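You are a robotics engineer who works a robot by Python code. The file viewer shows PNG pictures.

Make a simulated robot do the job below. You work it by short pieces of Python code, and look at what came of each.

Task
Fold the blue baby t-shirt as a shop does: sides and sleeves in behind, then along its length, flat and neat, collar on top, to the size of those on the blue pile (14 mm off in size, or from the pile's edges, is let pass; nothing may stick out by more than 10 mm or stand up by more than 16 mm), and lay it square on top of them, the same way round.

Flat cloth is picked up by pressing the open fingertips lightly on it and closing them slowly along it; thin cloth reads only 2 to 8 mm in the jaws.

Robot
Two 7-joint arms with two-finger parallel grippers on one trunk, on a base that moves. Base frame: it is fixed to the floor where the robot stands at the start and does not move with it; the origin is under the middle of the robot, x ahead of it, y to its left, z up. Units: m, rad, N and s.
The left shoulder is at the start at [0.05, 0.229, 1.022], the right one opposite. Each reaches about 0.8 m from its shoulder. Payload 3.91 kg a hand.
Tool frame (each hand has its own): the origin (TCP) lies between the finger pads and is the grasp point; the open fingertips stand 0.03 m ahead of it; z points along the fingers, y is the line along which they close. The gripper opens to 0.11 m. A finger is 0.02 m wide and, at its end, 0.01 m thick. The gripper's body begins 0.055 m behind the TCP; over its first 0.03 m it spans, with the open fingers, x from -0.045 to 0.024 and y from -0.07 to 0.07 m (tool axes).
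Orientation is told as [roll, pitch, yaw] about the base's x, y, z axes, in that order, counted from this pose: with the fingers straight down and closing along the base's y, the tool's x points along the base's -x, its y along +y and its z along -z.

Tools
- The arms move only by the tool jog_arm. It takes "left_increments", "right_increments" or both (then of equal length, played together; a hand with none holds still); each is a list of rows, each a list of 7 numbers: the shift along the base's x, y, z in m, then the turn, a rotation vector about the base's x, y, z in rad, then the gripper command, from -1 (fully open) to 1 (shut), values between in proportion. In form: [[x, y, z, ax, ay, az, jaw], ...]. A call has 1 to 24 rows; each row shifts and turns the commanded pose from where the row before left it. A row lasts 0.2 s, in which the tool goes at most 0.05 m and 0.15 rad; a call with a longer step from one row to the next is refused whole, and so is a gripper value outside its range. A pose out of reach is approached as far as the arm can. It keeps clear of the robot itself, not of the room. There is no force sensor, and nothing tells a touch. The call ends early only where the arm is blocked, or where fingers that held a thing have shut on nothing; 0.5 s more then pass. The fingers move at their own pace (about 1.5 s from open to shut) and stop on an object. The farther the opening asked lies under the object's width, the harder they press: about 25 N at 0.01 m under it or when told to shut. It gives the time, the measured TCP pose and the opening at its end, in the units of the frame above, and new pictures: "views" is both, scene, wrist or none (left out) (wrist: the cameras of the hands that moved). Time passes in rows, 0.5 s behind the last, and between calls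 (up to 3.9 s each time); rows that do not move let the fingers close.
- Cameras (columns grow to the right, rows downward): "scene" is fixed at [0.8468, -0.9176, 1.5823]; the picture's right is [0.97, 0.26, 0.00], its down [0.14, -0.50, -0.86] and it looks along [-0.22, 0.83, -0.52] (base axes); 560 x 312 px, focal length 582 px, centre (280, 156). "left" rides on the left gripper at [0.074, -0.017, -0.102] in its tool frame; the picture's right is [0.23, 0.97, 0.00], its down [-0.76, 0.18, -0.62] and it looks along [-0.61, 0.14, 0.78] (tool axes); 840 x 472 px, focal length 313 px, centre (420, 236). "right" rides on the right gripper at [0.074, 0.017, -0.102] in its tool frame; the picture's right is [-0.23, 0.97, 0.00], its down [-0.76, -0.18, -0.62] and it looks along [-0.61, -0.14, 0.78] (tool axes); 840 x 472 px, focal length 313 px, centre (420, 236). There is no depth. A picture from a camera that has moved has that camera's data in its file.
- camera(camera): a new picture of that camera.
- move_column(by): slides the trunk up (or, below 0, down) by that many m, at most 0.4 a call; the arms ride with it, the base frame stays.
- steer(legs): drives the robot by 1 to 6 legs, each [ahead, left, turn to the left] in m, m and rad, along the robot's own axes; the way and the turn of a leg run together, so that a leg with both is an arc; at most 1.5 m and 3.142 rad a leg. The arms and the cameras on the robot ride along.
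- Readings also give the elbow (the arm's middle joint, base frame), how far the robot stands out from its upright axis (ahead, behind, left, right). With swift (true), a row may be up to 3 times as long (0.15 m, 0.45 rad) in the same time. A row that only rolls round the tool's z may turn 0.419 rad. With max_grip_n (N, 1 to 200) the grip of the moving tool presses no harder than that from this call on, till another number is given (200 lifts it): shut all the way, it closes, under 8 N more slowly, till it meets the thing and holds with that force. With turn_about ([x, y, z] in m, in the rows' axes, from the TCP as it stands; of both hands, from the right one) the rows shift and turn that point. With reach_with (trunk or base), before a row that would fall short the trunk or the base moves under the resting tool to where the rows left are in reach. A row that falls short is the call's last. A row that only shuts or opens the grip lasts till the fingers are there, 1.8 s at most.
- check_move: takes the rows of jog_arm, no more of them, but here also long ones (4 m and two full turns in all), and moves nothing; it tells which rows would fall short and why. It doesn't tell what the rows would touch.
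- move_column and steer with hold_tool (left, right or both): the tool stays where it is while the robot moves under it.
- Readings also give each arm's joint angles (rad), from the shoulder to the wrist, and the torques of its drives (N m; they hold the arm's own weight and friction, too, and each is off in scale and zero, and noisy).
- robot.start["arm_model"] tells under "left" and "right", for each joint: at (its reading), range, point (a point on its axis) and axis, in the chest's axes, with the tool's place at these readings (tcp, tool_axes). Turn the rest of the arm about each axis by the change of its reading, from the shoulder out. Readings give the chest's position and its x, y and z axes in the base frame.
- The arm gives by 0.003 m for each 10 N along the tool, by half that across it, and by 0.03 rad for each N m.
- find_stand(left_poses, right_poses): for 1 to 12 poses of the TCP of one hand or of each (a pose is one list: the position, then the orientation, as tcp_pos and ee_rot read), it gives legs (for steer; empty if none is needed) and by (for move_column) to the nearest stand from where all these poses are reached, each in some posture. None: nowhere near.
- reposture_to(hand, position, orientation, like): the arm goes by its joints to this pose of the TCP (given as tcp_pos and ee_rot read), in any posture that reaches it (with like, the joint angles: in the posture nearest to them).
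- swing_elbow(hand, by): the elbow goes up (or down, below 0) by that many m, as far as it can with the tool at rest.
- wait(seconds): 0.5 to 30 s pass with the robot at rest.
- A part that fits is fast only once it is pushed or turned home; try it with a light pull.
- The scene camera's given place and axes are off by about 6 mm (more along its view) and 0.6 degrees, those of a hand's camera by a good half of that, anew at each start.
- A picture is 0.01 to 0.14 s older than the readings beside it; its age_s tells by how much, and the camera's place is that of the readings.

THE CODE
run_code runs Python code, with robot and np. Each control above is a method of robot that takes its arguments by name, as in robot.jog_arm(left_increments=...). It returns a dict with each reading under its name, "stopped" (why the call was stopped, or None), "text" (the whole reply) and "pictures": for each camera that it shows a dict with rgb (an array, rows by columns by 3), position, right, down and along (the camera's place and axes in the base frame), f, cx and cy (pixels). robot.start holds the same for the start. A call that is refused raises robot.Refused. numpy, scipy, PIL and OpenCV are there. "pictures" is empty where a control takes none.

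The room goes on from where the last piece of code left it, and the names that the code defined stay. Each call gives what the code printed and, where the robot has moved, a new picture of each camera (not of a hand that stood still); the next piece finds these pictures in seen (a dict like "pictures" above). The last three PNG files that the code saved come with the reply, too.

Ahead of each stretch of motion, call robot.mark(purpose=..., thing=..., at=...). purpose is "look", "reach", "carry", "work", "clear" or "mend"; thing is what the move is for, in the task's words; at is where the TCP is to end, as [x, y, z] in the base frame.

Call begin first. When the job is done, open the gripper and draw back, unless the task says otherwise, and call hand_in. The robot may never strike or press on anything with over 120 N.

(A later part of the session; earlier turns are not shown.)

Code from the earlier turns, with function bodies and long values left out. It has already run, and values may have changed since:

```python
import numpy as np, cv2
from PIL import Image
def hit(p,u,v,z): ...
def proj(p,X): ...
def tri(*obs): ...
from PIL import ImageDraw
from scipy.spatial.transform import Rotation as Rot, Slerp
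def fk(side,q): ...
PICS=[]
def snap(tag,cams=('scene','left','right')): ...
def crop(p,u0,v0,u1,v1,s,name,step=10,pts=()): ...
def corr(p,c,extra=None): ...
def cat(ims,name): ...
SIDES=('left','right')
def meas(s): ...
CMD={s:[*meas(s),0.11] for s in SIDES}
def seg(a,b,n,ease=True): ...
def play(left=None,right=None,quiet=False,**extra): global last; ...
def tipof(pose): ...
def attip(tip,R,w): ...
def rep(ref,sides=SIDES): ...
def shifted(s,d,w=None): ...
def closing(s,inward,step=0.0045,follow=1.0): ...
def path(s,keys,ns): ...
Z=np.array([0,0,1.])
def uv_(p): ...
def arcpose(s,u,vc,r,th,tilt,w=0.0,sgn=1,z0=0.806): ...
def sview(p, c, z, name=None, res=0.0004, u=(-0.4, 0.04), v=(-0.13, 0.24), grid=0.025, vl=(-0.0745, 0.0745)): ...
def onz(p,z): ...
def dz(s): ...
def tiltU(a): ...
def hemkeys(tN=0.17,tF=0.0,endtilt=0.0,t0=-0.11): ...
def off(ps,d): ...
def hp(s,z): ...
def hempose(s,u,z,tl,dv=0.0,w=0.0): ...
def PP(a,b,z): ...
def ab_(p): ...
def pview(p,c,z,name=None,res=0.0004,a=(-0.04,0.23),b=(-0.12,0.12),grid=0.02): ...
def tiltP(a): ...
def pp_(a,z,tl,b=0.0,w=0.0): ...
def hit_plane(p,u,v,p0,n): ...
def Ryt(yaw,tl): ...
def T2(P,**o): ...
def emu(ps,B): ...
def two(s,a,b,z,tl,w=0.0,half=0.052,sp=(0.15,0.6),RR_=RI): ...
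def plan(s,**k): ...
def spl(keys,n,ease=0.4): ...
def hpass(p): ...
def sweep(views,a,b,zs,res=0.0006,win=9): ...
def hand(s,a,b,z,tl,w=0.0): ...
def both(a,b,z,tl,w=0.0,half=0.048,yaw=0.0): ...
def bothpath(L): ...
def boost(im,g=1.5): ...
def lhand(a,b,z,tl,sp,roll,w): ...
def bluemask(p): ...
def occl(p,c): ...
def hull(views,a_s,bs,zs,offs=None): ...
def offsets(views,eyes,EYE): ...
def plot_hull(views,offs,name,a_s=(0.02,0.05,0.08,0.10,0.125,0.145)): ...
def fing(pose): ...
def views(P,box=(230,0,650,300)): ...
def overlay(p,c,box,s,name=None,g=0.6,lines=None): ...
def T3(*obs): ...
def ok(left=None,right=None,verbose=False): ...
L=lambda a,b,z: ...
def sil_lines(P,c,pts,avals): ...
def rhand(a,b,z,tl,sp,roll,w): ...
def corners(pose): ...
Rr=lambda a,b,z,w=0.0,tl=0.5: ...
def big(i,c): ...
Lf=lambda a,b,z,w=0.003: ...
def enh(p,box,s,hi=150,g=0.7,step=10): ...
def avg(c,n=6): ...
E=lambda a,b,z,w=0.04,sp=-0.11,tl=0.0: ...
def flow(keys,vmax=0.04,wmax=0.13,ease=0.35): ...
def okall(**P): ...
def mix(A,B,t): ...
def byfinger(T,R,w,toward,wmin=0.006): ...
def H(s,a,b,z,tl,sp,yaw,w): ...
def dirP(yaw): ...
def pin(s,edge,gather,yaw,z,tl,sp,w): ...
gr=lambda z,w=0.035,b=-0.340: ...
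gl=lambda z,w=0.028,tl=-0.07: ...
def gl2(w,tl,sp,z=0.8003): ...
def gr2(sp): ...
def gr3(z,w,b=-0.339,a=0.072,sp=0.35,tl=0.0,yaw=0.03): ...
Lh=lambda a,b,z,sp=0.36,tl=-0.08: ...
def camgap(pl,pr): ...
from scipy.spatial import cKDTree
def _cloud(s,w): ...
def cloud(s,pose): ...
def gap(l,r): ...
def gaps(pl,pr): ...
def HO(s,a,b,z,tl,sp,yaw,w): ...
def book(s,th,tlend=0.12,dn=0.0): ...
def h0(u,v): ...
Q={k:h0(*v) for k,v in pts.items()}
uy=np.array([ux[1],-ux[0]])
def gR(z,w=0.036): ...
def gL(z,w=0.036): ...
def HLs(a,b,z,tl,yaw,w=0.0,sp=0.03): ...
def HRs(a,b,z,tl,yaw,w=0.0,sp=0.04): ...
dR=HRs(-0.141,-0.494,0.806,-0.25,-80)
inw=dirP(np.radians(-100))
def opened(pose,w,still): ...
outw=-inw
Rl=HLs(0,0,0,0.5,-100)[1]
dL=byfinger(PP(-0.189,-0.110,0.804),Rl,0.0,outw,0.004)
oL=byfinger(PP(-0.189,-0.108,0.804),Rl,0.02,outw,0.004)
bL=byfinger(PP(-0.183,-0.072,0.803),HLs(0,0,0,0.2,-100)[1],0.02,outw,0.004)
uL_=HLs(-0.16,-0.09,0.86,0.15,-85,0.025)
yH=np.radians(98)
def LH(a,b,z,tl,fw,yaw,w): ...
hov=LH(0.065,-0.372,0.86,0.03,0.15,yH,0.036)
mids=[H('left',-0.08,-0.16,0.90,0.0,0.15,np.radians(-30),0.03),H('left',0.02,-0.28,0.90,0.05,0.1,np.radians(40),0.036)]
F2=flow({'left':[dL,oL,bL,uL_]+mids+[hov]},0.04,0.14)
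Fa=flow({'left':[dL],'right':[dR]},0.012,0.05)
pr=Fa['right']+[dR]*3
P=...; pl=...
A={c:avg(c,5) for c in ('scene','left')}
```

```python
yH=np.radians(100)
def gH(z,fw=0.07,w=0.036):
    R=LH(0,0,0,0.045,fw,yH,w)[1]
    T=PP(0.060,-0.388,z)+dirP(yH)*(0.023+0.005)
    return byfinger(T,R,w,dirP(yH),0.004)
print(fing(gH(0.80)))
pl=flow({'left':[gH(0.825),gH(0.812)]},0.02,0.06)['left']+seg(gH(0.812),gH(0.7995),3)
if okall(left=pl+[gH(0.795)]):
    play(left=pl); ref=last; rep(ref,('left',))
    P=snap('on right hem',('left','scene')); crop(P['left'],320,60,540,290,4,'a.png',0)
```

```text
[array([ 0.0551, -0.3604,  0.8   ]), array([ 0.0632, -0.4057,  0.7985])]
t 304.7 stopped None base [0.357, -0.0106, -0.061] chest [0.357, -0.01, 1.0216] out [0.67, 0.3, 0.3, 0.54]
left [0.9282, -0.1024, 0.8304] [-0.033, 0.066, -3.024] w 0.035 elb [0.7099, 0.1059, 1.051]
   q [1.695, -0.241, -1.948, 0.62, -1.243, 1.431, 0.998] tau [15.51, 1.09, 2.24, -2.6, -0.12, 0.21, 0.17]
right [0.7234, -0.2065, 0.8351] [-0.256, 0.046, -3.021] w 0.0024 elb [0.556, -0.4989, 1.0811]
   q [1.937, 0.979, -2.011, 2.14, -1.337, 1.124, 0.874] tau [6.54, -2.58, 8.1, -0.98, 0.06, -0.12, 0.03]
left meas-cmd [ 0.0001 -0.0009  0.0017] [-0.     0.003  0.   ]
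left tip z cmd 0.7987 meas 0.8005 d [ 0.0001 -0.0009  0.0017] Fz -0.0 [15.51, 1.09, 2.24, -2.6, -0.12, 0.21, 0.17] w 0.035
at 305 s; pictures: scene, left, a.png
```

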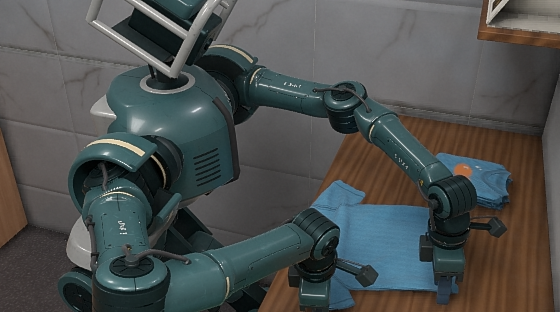

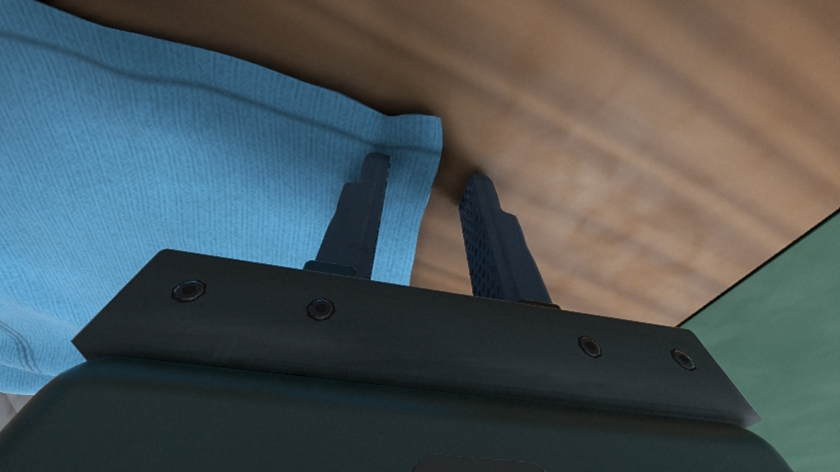

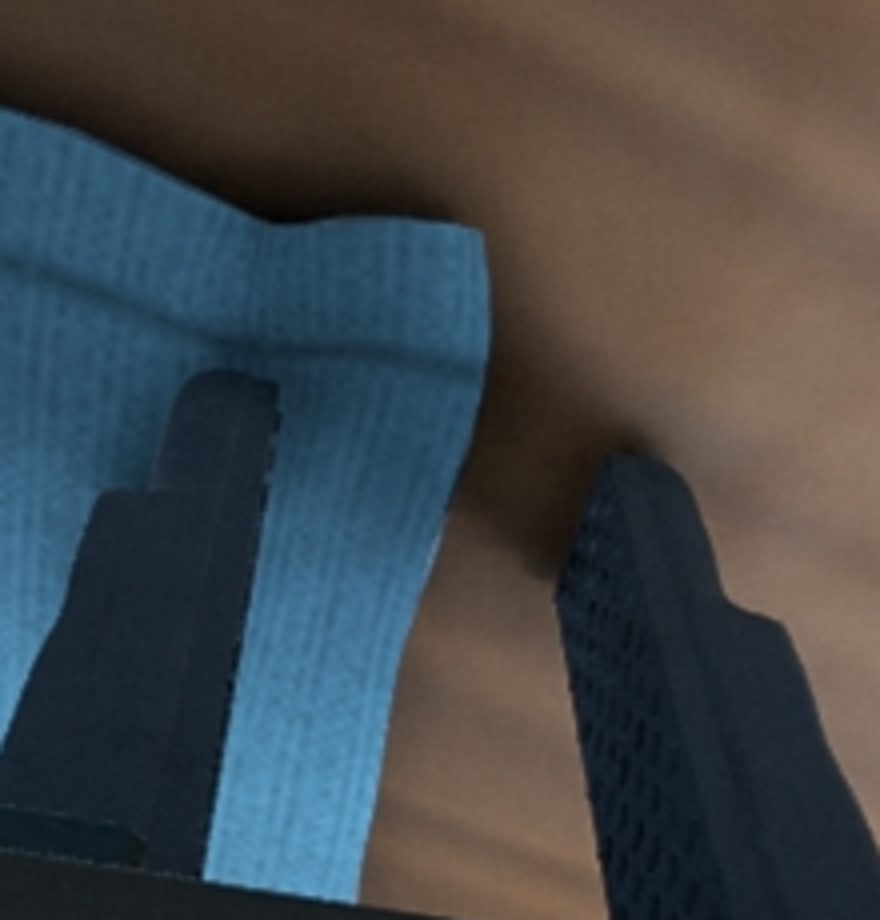

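```python
play(left=[shifted('left',-Z*0.003)],quiet=True); rep(ref,('left',))
if dz('left')>0.0025:
    play(left=closing('left',dirP(yH)),quiet=True); rep(ref,('left',))
    P=snap('pinch right hem')
    crop(P['left'],320,60,540,290,4,'a.png',0)
    print(ab_(tipof(CMD['left'])),ab_(tipof(CMD['right'])))
```

```text
left tip z cmd 0.7957 meas 0.8002 d [ 0.0002 -0.0009  0.0044] Fz 6.0 [11.91, 0.36, 1.33, -2.57, -0.17, 0.2, 0.09] w 0.035
left tip z cmd 0.7957 meas 0.8004 d [-0.0002 -0.0014  0.0046] Fz 4.6 [12.56, 0.31, 1.79, -2.43, -0.13, 0.1, 0.13] w 0.0028
[ 0.0565 -0.3678  0.7957] [-0.141 -0.494  0.806]
at 308 s; pictures: scene, left, a.png
```

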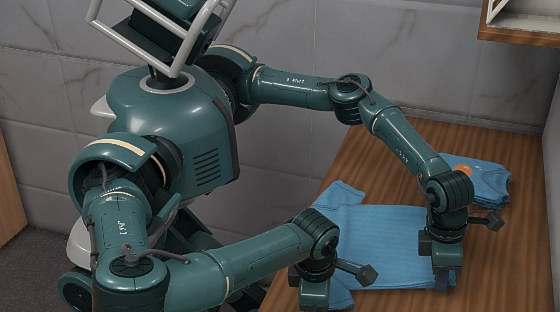

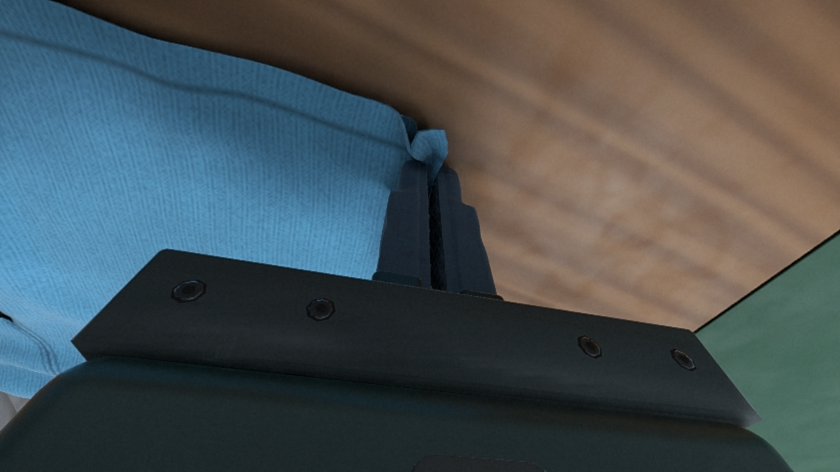

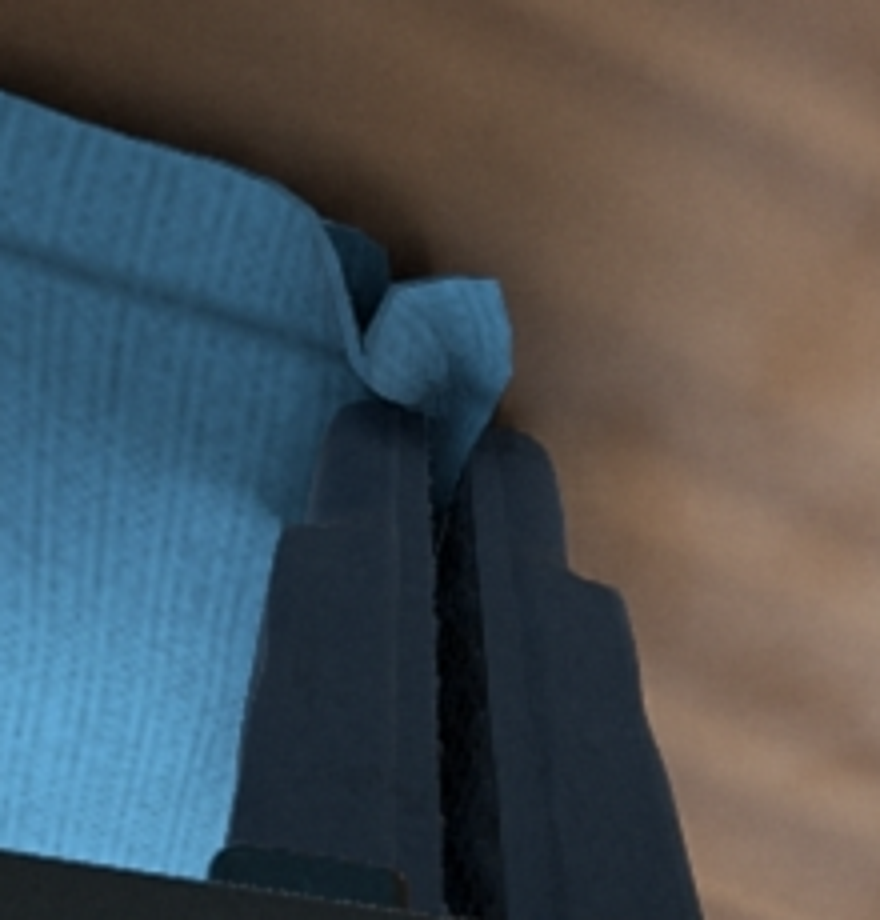

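```python
def RH(a,b,z,tl,fw,yaw,w=0.0):
    """right hand, closing along yaw; tl: fingers lean toward dir(yaw); fw: toward the wall"""
    return attip(PP(a,b,z),tiltP(fw)@H('right',0,0,0,tl,0,yaw,w)[1],w)
yS=np.radians(-80)
KL=[LH(0.066,-0.368,0.808,0.03,0.1,yH,0.0),LH(0.105,-0.378,0.812,-0.05,0.3,yH,0.0),LH(0.116,-0.408,0.812,-0.15,0.35,yH-0.03,0.0)]
KR=[RH(-0.141,-0.494,0.812,-0.25,0.03,yS),RH(-0.110,-0.502,0.815,-0.22,0.1,yS),RH(-0.101,-0.531,0.815,-0.2,0.15,yS)]
F=flow({'left':KL,'right':KR},0.009,0.05)
g=gaps(F['left'],F['right']);print(len(g),g)
if g.min()>0.03 and okall(**F):
    robot.mark(purpose='work',thing='blue baby t-shirt (draw it fully onto the counter)',at=[float(x) for x in KR[-1][0]])
    play(**F)
    A={c:avg(c,4) for c in ('scene','left','right')}; PICS.append(('dragged again',A))
    cat([pview(A[c],c,0.804,None,0.0008,(-0.27,0.17),(-0.57,-0.08)) for c in ('scene','left','right')],'a.png')
```

```text
10 [0.09  0.091 0.092 0.092 0.09  0.088 0.09  0.092 0.095 0.097]
t 310.1 stopped None base [0.3571, -0.0106, -0.061] chest [0.3572, -0.0099, 1.021] out [0.68, 0.3, 0.3, 0.55]
left [0.9748, -0.1245, 0.8404] [0.206, 0.351, -3.049] w 0.0028 elb [0.7181, 0.136, 1.064]
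   q [1.74, -0.14, -1.986, 0.817, -1.356, 1.026, 1.073] tau [16.11, 1.37, 3.26, -3.3, -0.31, -0.27, 0.15]
right [0.7572, -0.2435, 0.844] [-0.176, 0.156, -3.013] w 0.0024 elb [0.5429, -0.506, 1.0851]
   q [1.99, 1.023, -2.04, 2.086, -1.422, 1.141, 0.792] tau [7.2, -3.8, 8.34, -1.81, 0.05, 0.03, 0.03]
left meas-cmd [-0.     -0.001   0.0008] [-0.003 -0.005 -0.005]
right meas-cmd [-0.0007  0.001  -0.0002] [ 0.003 -0.008  0.01 ]
at 310 s; pictures: scene, right, left, a.png
```

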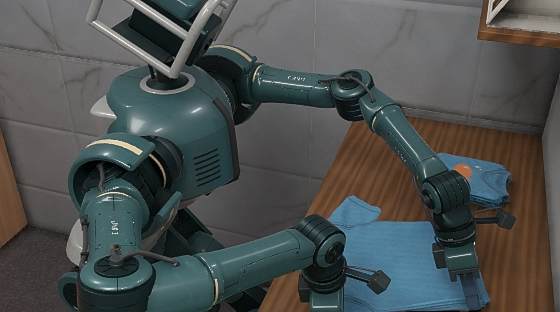

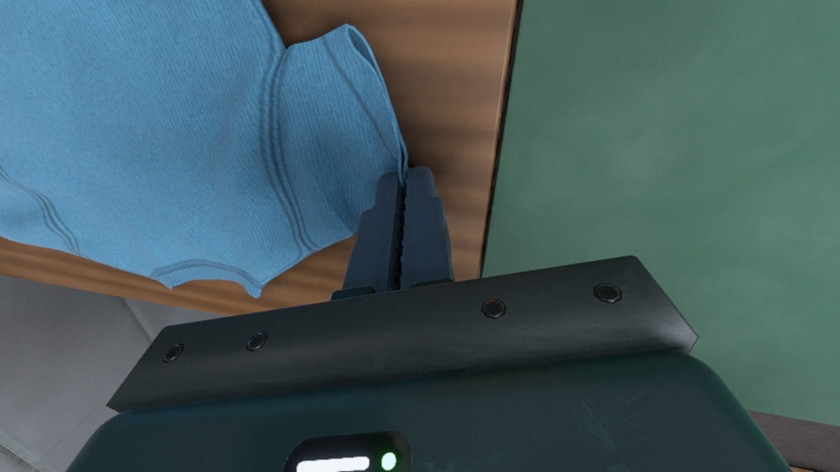

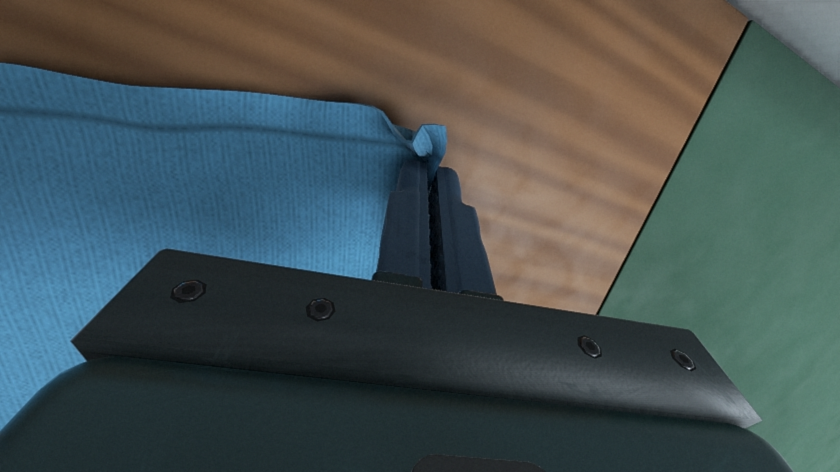

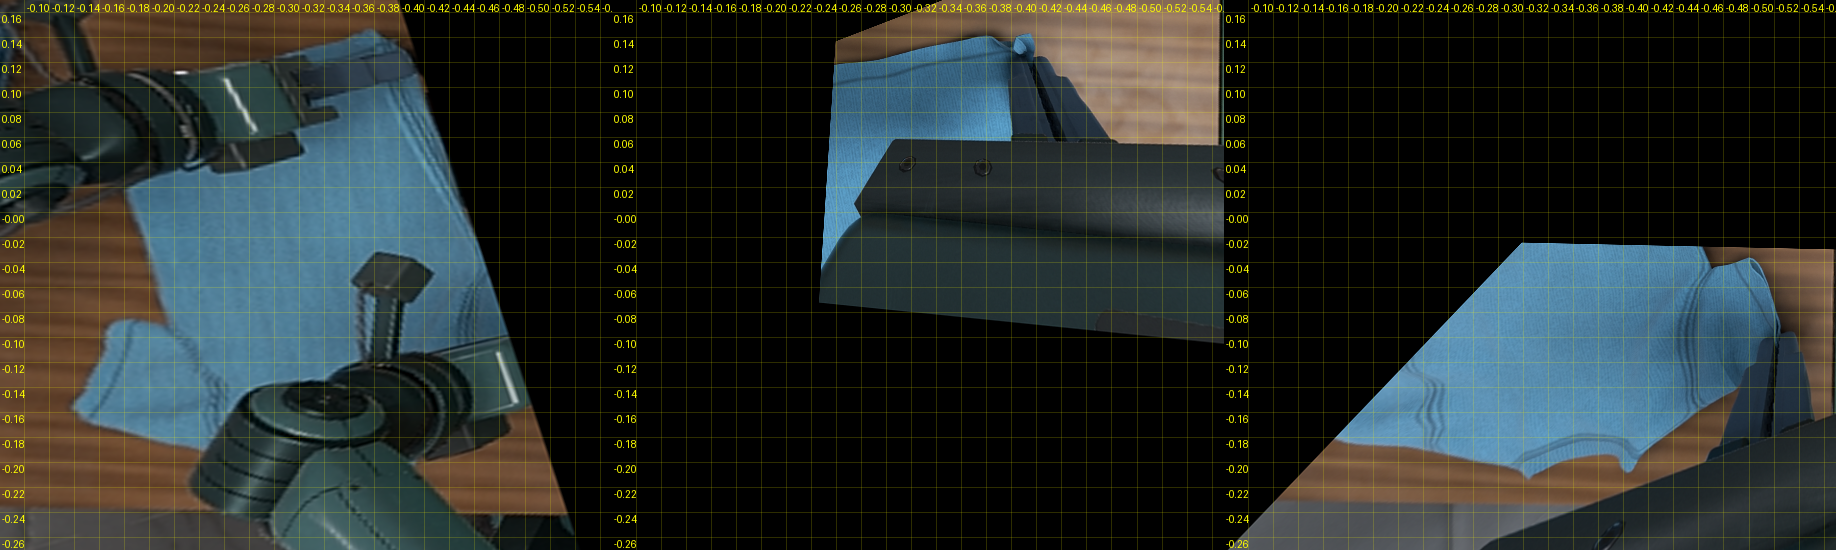

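```python
def fview(p,c,z,O,psi,name=None,res=0.0005,y=(-0.03,0.39),x=(-0.25,0.25),grid=0.02,xl=(-0.0745,0.0745)):
    """shirt view: hem at the top, x to the right; O=(a,b) of hem centre, psi axis angle"""
    p=corr(p,c);Hh=int((y[1]-y[0])/res);W=int((x[1]-x[0])/res)
    e=dirP(psi);r=dirP(psi-np.pi/2)
    ys=y[0]+(np.arange(Hh)+.5)*res;xs=x[0]+(np.arange(W)+.5)*res
    XX=PP(*O,z)[None,None]-ys[:,None,None]*e+xs[None,:,None]*r
    uv=proj(p,XX).astype(np.float32);uv[((XX-p['position'])@p['along'])<0.01]=-10
    im=Image.fromarray(cv2.remap(p['rgb'],uv[...,0]-.5,uv[...,1]-.5,cv2.INTER_CUBIC));d=ImageDraw.Draw(im,'RGBA')
    for v in np.arange(np.ceil(y[0]/grid)*grid,y[1],grid):
        rr=(v-y[0])/res;d.line([(0,rr),(W,rr)],fill=(255,255,0,45));d.text((2,rr+1),'%.0f'%(v*1e3),fill=(255,255,0,255))
    for v in np.arange(np.ceil(x[0]/grid)*grid,x[1],grid):
        cc=(v-x[0])/res;d.line([(cc,0),(cc,Hh)],fill=(255,255,0,45));d.text((cc+2,2),'%.0f'%(v*1e3),fill=(255,255,0,255))
    for v in xl:
        cc=(v-x[0])/res;d.line([(cc,0),(cc,Hh)],fill=(255,0,0,150))
    if name: im.save(name)
    return im
O0=(Q['hemF']+Q['hemN'])/2; psi0=np.arctan2(-uy[1],-uy[0]); print(O0,np.degrees(psi0))
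cat([fview(robot.start['pictures']['scene'],'scene',0.802,O0,psi0,None,0.00055),fview(A['scene'],'scene',0.803,(0.128,-0.292),np.radians(10),None,0.00055)],'a.png')
cat([fview(PICS[5][1]['scene'],'scene',0.802,O0+np.array([-0.115,0]),psi0,None,0.00055),fview(A['right'],'right',0.803,(0.128,-0.292),np.radians(10),None,0.00055)],'b.png')
```

```text
[ 0.0246 -0.0957] 86.66047903259846
at 310 s; pictures: a.png, b.png
```

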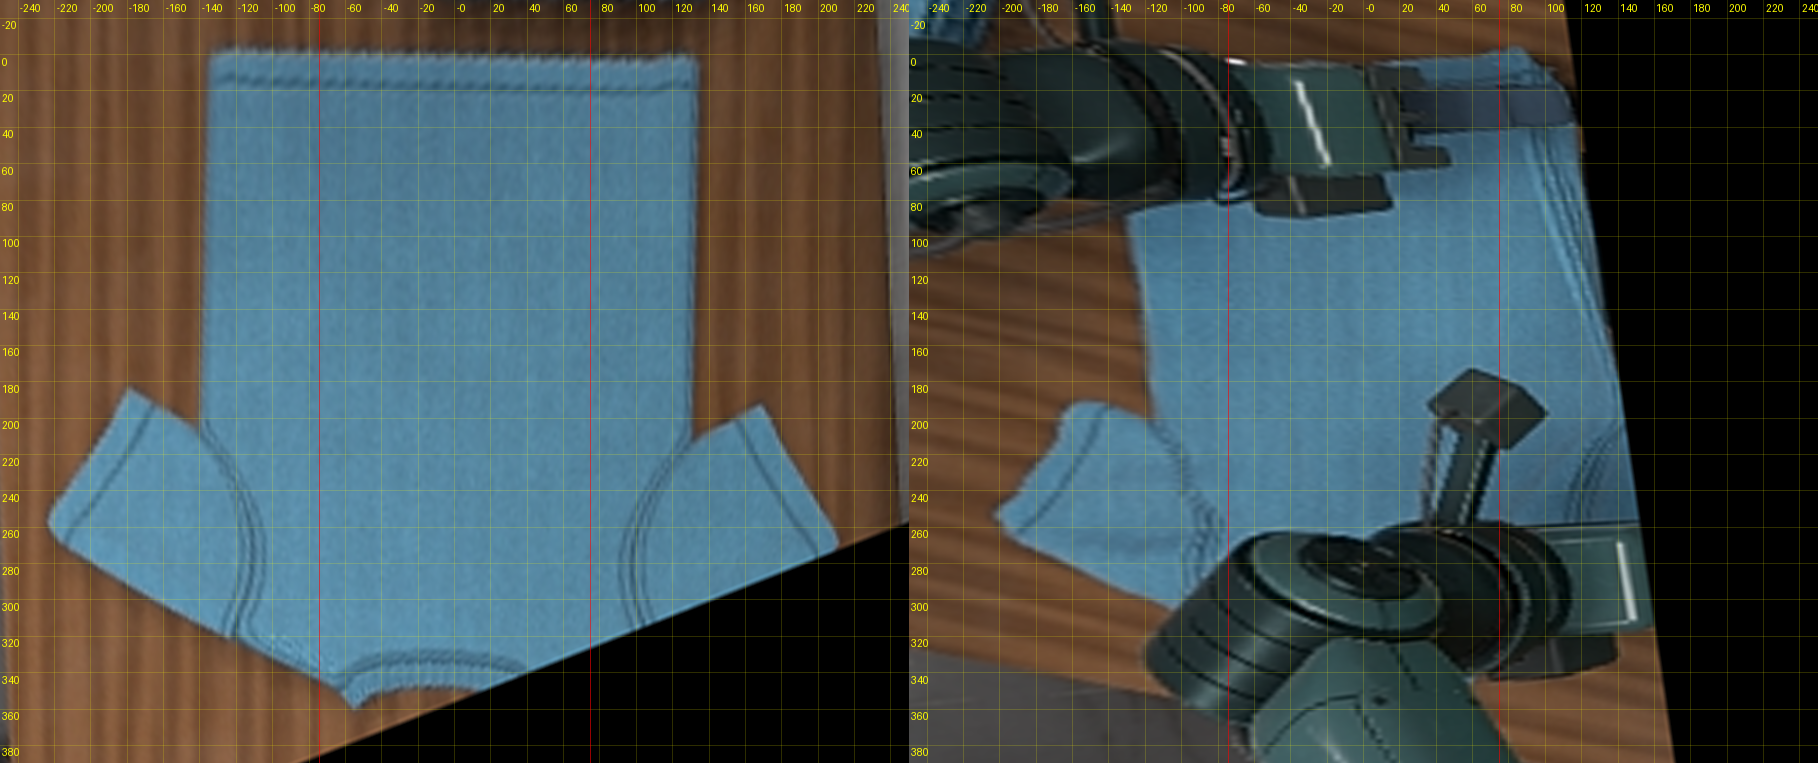

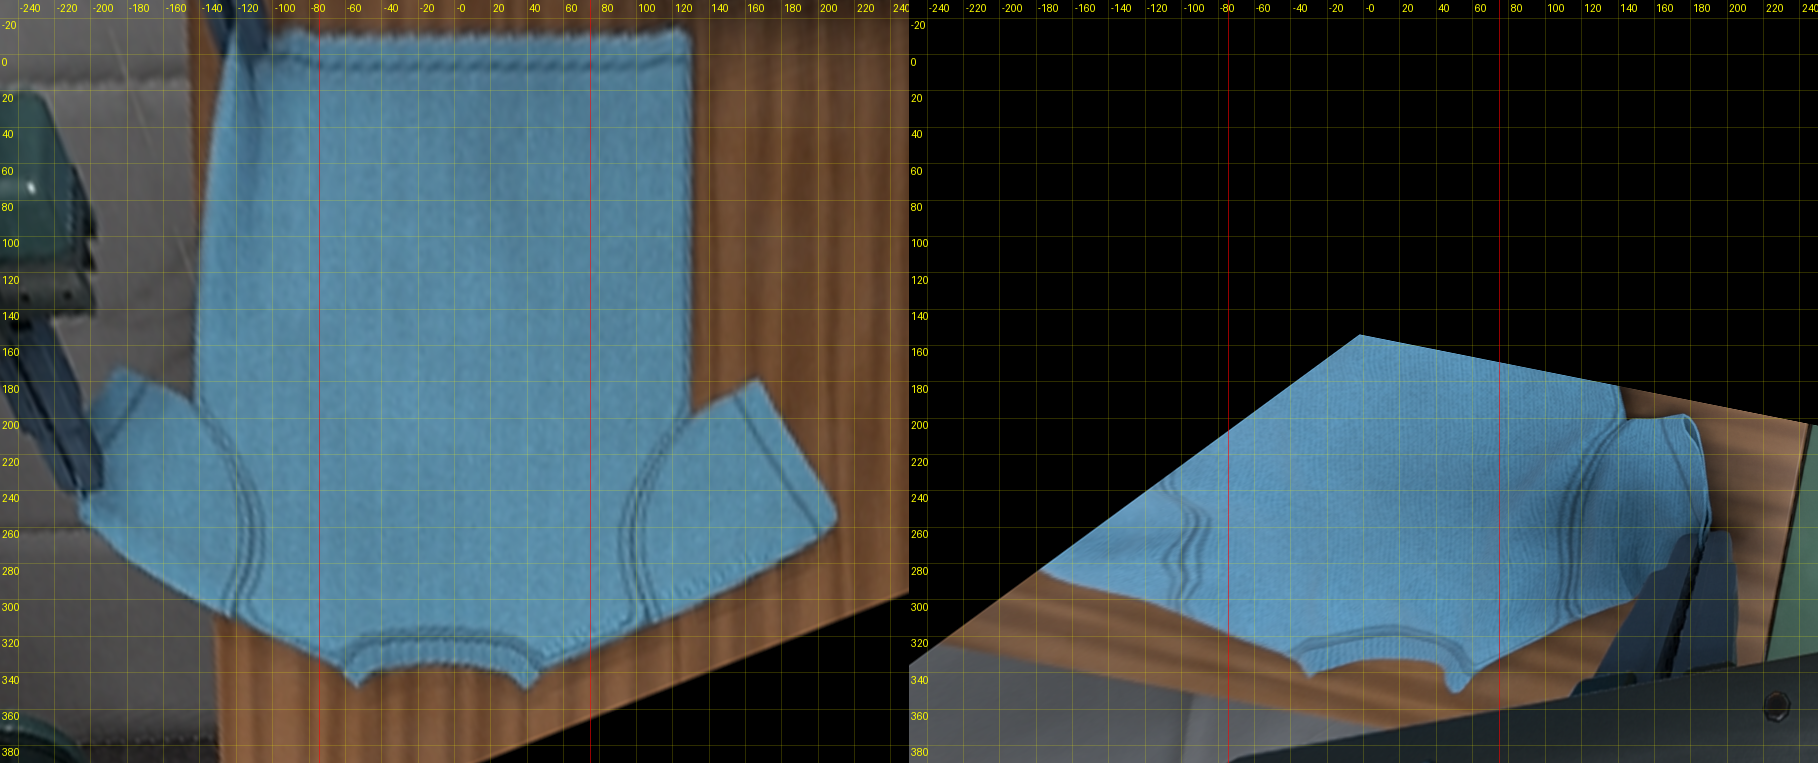

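```python
def chestT():
    C=np.array(last['chest axes']); return np.array(last['chest position']),C.T
def fkw(s,q):
    c,Rc=chestT(); p,R,pts=fk(s,q); return c+Rc@p,Rc@R,c+pts@Rc.T
p_,R_,pts_=fkw('left',last['left_joint angles']); print(p_,meas('left')[0],pts_[3],last['left_elbow'])
def ik(s,pose,q0,it=30):
    q=np.array(q0,float)
    for _ in range(it):
        p,R,_p=fkw(s,q); e=np.r_[pose[0]-p,0.3*Rot.from_matrix(pose[1]@R.T).as_rotvec()]
        if np.linalg.norm(e)<2e-4: break
        J=np.zeros((6,7))
        for i in range(7):
            d=q.copy();d[i]+=1e-4;p2,R2,_p=fkw(s,d);J[:,i]=np.r_[p2-p,0.3*Rot.from_matrix(R2@R.T).as_rotvec()]/1e-4
        q+=J.T@np.linalg.solve(J@J.T+1e-4*np.eye(6),e)
    return q,np.linalg.norm(e)
def armpts(s,q):
    p,R,pts=fkw(s,q); K=np.vstack([pts[1:],p-0.06*R[:,2]])
    return np.vstack([np.linspace(K[i],K[i+1],8) for i in range(len(K)-1)])
def armgap(pl,pr):
    ql=last['left_joint angles'];qr=last['right_joint angles'];out=[]
    for a,b in zip(pl,pr):
        ql,e1=ik('left',a,ql);qr,e2=ik('right',b,qr)
        out.append(cKDTree(armpts('left',ql)).query(armpts('right',qr))[0].min())
    return np.round(out,3),ql.round(2),qr.round(2)
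OS=np.array([0.130,-0.305]);psi=np.radians(10)
def SS(x,y,z): return PP(*OS,z)-y*dirP(psi)+x*dirP(psi-np.pi/2)
def xy_(p): d=np.asarray(p)-PP(*OS,0); return np.array([d@dirP(psi-np.pi/2),-d@dirP(psi),p[2]])
for s in SIDES: print(s,xy_(tipof(CMD[s])))
def LS(x,y,z,lean,fw,w=0.0,yaw=None):
    """lean>0: fingers lean toward +x (right)"""
    return attip(SS(x,y,z),LH(0,0,0,-lean,fw,psi+np.pi/2 if yaw is None else yaw,w)[1],w)
def RS(x,y,z,lean,fw,w=0.0,yaw=None):
    return attip(SS(x,y,z),RH(0,0,0,lean,fw,psi-np.pi/2 if yaw is None else yaw,w)[1],w)
yl=0.033;yr=0.262
KL=[LS(0.110,yl,0.812,0.15,0.38)];KR=[RS(0.183,0.264,0.817,-0.18,0.15)]
for t in np.linspace(0,1,9)[1:]:
    thl=0.15+(2.55-0.15)*t;thr=0.1+(2.9-0.1)*t
    rl=np.interp(t,[0,0.5,1],[0.038,0.030,0.029]);rr=np.interp(t,[0,0.5,1],[0.111,0.102,0.106])
    KL.append(LS(0.072+rl*np.cos(thl),yl,0.803+rl*np.sin(thl),0.15+0.45*t,0.38-0.28*t))
    KR.append(RS(0.072+rr*np.cos(thr),yr,0.806+rr*np.sin(thr),-0.18+0.63*t,0.15))
print(gaps(KL,KR)); print(armgap(KL,KR)); print(ok(left=KL,right=KR))
```

```text
[ 0.9744 -0.1252  0.8403] [ 0.9748 -0.1245  0.8404] [0.7181 0.1363 1.0644] [0.7181, 0.136, 1.064]
left [0.099  0.0317 0.812 ]
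right [0.1825 0.2667 0.815 ]
[0.084 0.087 0.092 0.091 0.08  0.073 0.071 0.075 0.084]
(array([0.228, 0.223, 0.218, 0.213, 0.208, 0.2  , 0.189, 0.177, 0.165]), array([ 1.61,  0.24, -1.73,  1.02, -1.11,  0.92,  0.78]), array([ 2.07, -0.14, -2.  ,  1.68, -1.28,  1.53,  1.49]))
True
at 310 s; pictures: scene
```

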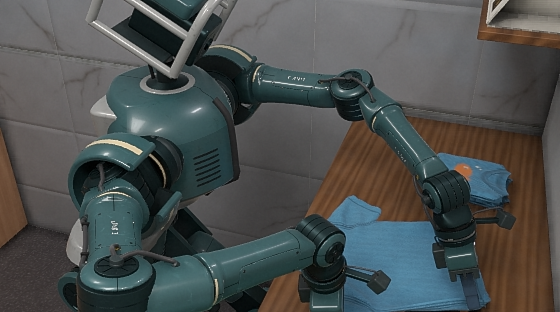

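```python
yl=0.0325;yr=0.260
KL=[LS(0.107,yl,0.812,0.15,0.38)];KR=[RS(0.184,0.263,0.817,-0.18,0.15)]
for t in np.linspace(0,1,9)[1:]:
    thl=0.25+(2.55-0.25)*t;thr=0.1+(2.92-0.1)*t
    rl=np.interp(t,[0,0.5,1],[0.036,0.029,0.029]);rr=np.interp(t,[0,0.5,1],[0.112,0.102,0.106])
    KL.append(LS(0.072+rl*np.cos(thl),yl,0.803+rl*np.sin(thl),0.15+0.45*t,0.38-0.28*t))
    KR.append(RS(0.072+rr*np.cos(thr),yr,0.806+rr*np.sin(thr),-0.18+0.73*t,0.15))
F=flow({'left':KL,'right':KR},0.02,0.06)
for s in SIDES: F[s]=[mix(CMD[s],(KL if s=='left' else KR)[0],0.5),(KL if s=='left' else KR)[0]]+F[s][1:]
g=gaps(F['left'],F['right']);print(len(g),g.min(),armgap(KL,KR)[0])
if g.min()>0.03 and okall(**F):
    robot.mark(purpose='work',thing='right side and sleeve of the blue baby t-shirt (fold in)',at=[float(x) for x in KR[-1][0]])
    play(**F)
    A={c:avg(c,4) for c in ('scene','left','right')}; PICS.append(('right side over',A))
    cat([fview(A[c],c,0.806,OS,psi,None,0.0005,(-0.03,0.39),(-0.16,0.14)) for c in ('scene','left','right')],'a.png')
```

```text
18 0.066 [0.23  0.223 0.217 0.211 0.203 0.193 0.18  0.163 0.148]
t 314.2 stopped None base [0.3571, -0.0106, -0.061] chest [0.3571, -0.0101, 1.022] out [0.7, 0.3, 0.35, 0.3]
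left [0.9738, -0.0619, 0.8443] [0.618, 0.103, -3.021] w 0.0028 elb [0.7291, 0.2529, 1.029]
   q [1.606, 0.244, -1.73, 1.025, -1.119, 0.918, 0.785] tau [16.92, -0.38, 5.01, -1.7, 0.19, -0.27, 0.16]
right [0.7371, -0.0094, 0.8532] [0.574, 0.148, -3.011] w 0.0024 elb [0.6669, -0.173, 1.152]
   q [2.051, -0.218, -2.03, 1.607, -1.276, 1.599, 1.482] tau [7.73, 3.93, 5.77, -4.12, -0.01, 0.62, -0.04]
left meas-cmd [-0.0003 -0.001   0.0008] [-0.    -0.005  0.003]
right meas-cmd [-0.0006  0.0004 -0.001 ] [ 0.002 -0.     0.012]
at 314 s; pictures: scene, right, left, a.png
```

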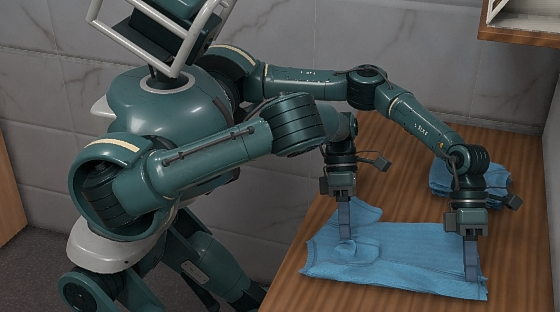

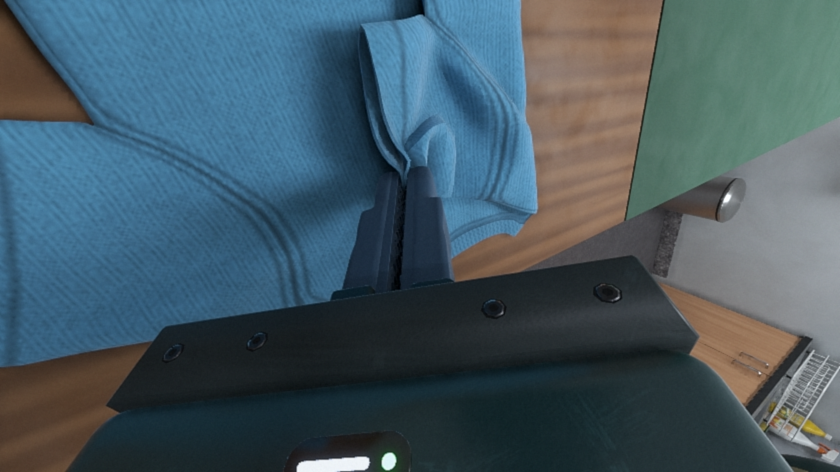

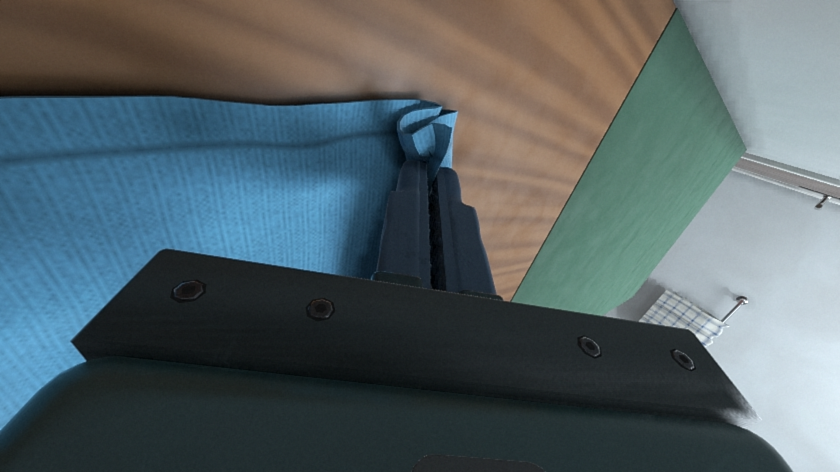

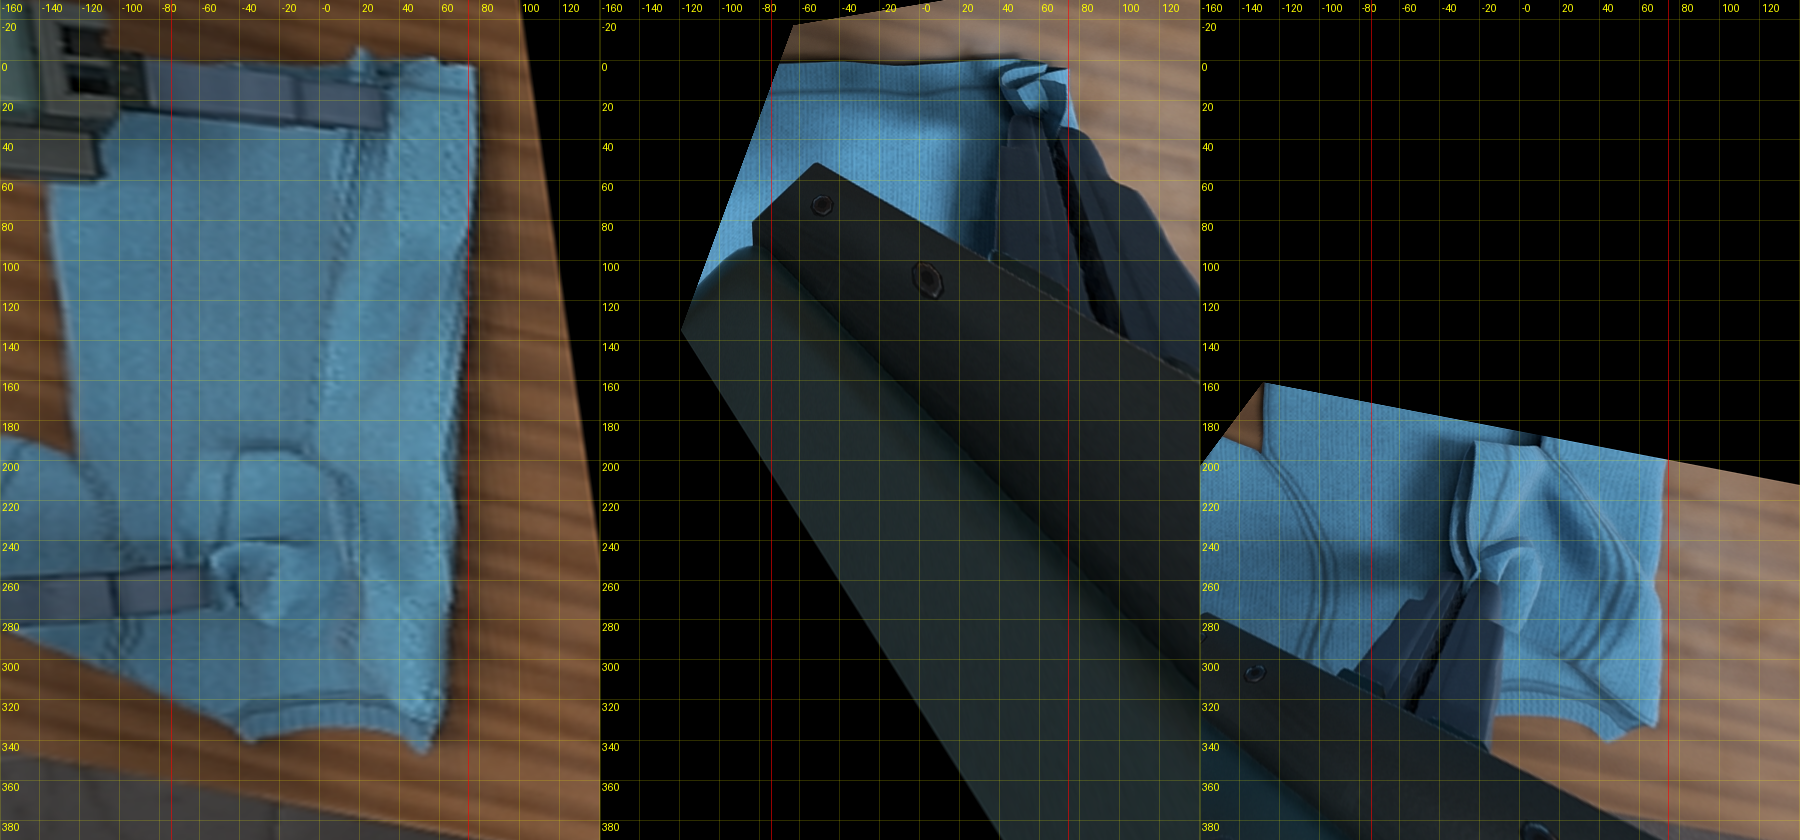

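```python
crop(A['scene'],290,190,400,300,10,'a.png',10)
crop(A['right'],400,0,560,270,5,'b.png',10)
cat([crop(A['scene'],400,210,500,310,9,None,10),crop(A['left'],370,80,480,200,7,None,10)],'c.png')
```

```text
at 314 s; pictures: a.png, b.png, c.png
```

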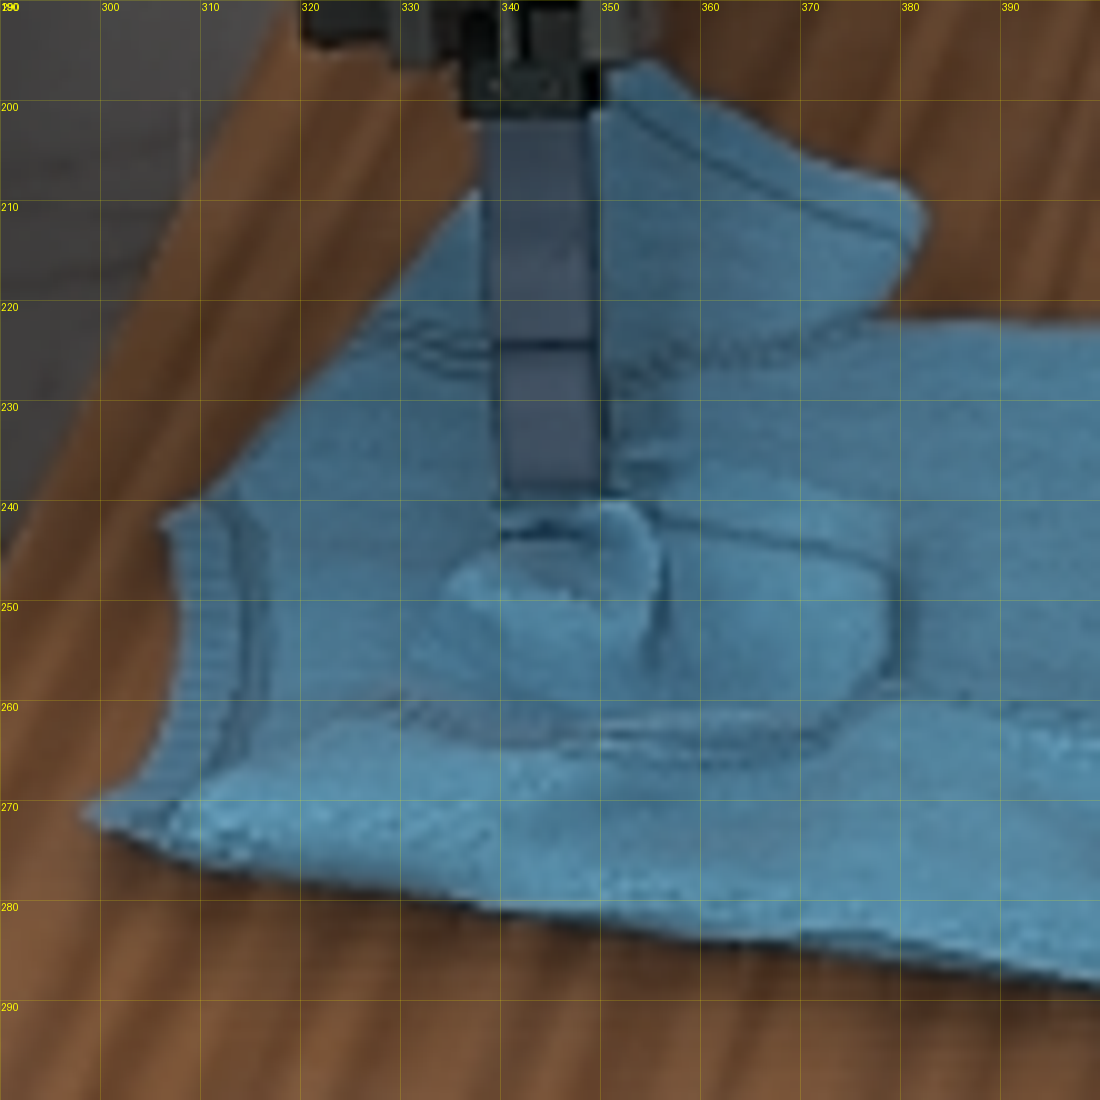

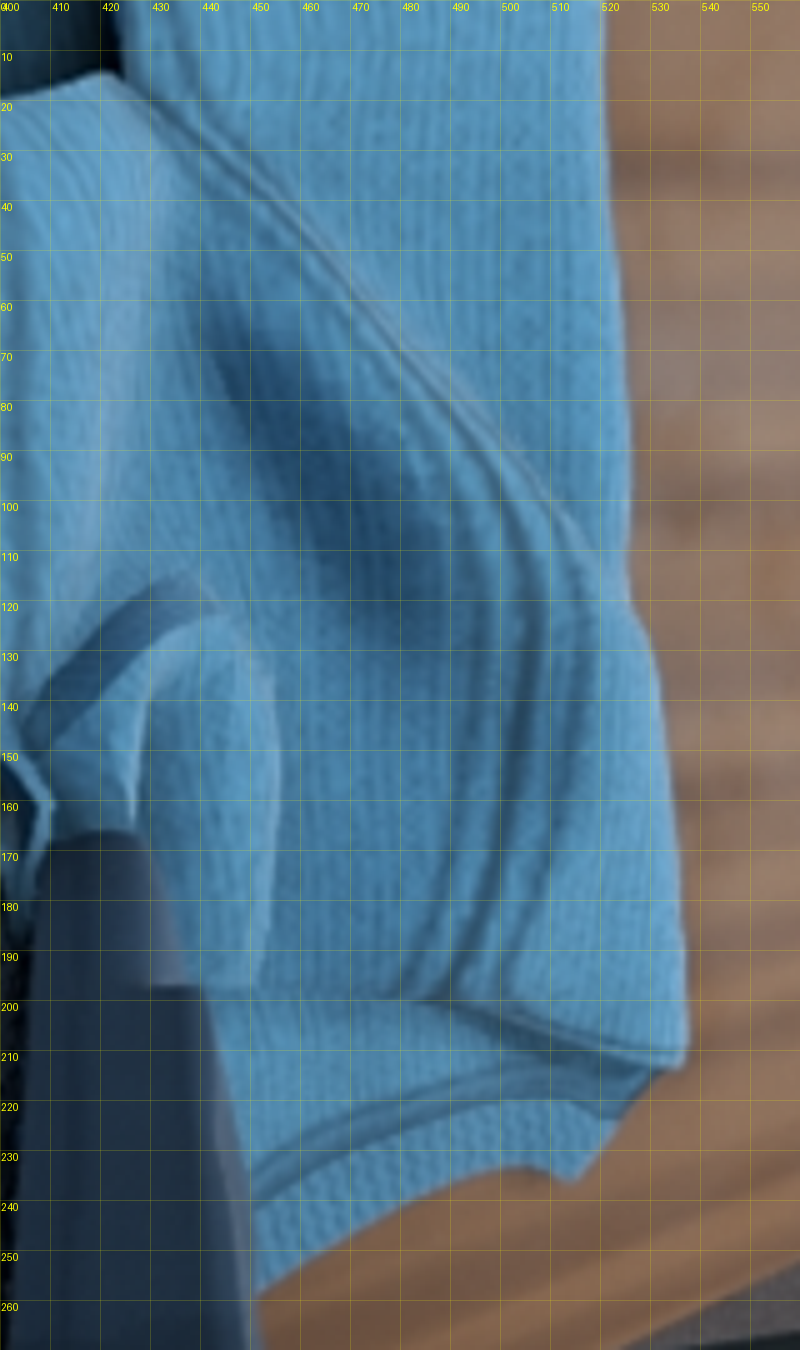

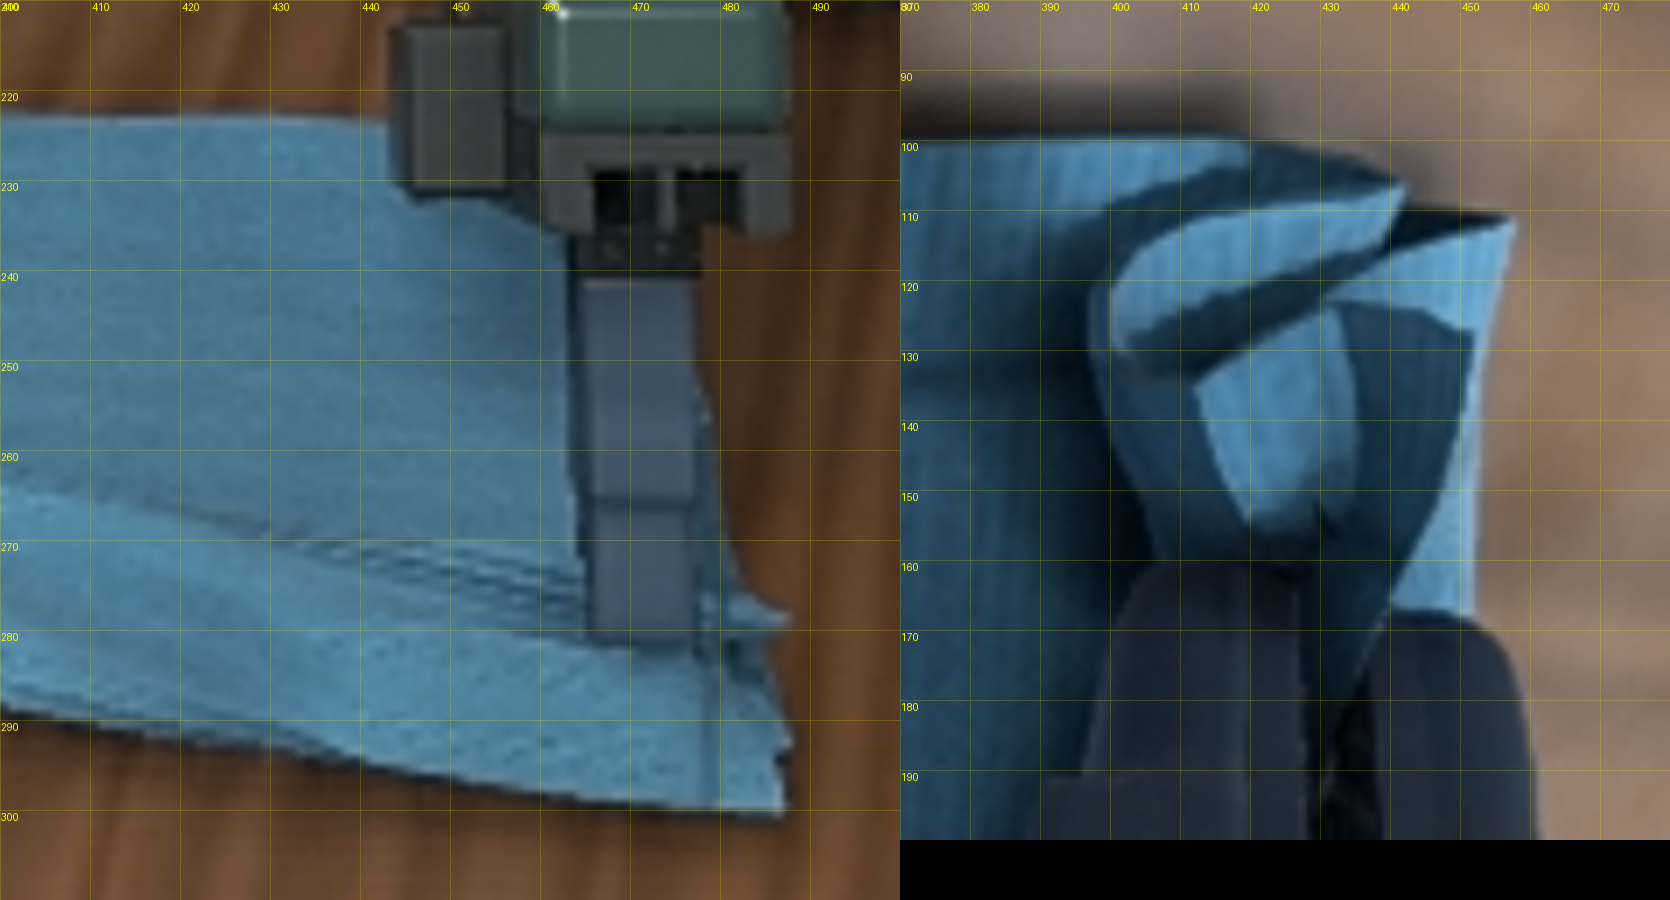

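```python
def XY(P,**o):
    Xx,e=tri(*[(corr(P[c],c),*uv) for c,uv in o.items()]);return xy_(Xx).round(4),np.round(e,4)
print('R collar tip',XY(A,scene=(298,271.5),right=(514.5,236.5)))
print('R shoulder fold corner',XY(A,scene=(307,275),right=(536,213)))
print('R armhole top on flap',XY(A,scene=(330,260),right=(489,199.5)))
print('L pit',XY(A,scene=(377,221.7),right=(96,124)))
print('L armhole top',XY(A,scene=(327,222.5),right=(303,303)))
print('hem fold corner',XY(A,scene=(487,300),left=(458,111)))
Sx=corr(A['scene'],'scene')
for nm,uv in dict(Ltip=(306,242),Lneck=(313,237.5),Larmtop=(326.5,222.5),Lpit=(377,221.7),Ledge1=(400,222.3),Ledge2=(425,222.5),Ledge3=(443,223.5)).items():
    print(nm,[xy_(hit(Sx,*uv,z))[:2].round(4) for z in (0.802,0.805,0.808)])
for uv in ((310,276.5),(330,279.2),(350,282.3),(380,284.5),(410,290),(440,294.6),(460,298),(486,300)):
    print('fold',uv,[xy_(hit(Sx,*uv,z))[:2].round(4) for z in (0.802,0.805)])
Rx=corr(A['right'],'right')
for uv in ((0,8),(40,50),(96,124)):
    print('L edge right cam',[xy_(hit(Rx,*uv,z))[:2].round(4) for z in (0.802,0.806)])
```

```text
R collar tip (array([0.0474, 0.3472, 0.8008]), array([0.001, 0.001]))
R shoulder fold corner (array([0.0627, 0.3296, 0.8098]), array([0.0005, 0.0005]))
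R armhole top on flap (array([0.0195, 0.2924, 0.8155]), array([0.0035, 0.0035]))
L pit (array([-0.1304,  0.1977,  0.7998]), array([0.0014, 0.0014]))
L armhole top (array([-0.1051,  0.3033,  0.8042]), array([0.0015, 0.0015]))
hem fold corner (array([0.0752, 0.0037, 0.8054]), array([0.0006, 0.0006]))
Ltip [array([-0.0399,  0.342 ]), array([-0.0364,  0.3417]), array([-0.0329,  0.3414])]
Lneck [array([-0.056 ,  0.3293]), array([-0.0525,  0.329 ]), array([-0.0489,  0.3288])]
Larmtop [array([-0.1092,  0.3057]), array([-0.1054,  0.3055]), array([-0.1017,  0.3053])]
Lpit [array([-0.1275,  0.1993]), array([-0.1236,  0.1996]), array([-0.1197,  0.1998])]
Ledge1 [array([-0.1324,  0.1509]), array([-0.1286,  0.1513]), array([-0.1247,  0.1517])]
Ledge2 [array([-0.1394,  0.0983]), array([-0.1355,  0.0989]), array([-0.1316,  0.0995])]
Ledge3 [array([-0.1415,  0.0607]), array([-0.1376,  0.0615]), array([-0.1337,  0.0622])]
fold (310, 276.5) [array([0.0581, 0.3238]), array([0.0612, 0.3236])]
fold (330, 279.2) [array([0.0598, 0.2859]), array([0.0629, 0.2858])]
fold (350, 282.3) [array([0.0626, 0.2483]), array([0.0657, 0.2484])]
fold (380, 284.5) [array([0.0603, 0.1928]), array([0.0634, 0.1931])]
fold (410, 290) [array([0.0666, 0.1382]), array([0.0697, 0.1387])]
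fold (440, 294.6) [array([0.0705, 0.0846]), array([0.0735, 0.0853])]
fold (460, 298) [array([0.0738, 0.0495]), array([0.0769, 0.0503])]
fold (486, 300) [array([0.0721, 0.0037]), array([0.0752, 0.0047])]
L edge right cam [array([-0.1308,  0.1616]), array([-0.1298,  0.1627])]
L edge right cam [array([-0.1294,  0.1732]), array([-0.1284,  0.174 ])]
L edge right cam [array([-0.1299,  0.1964]), array([-0.1288,  0.1967])]
at 314 s; pictures: none, as the robot has not moved
```

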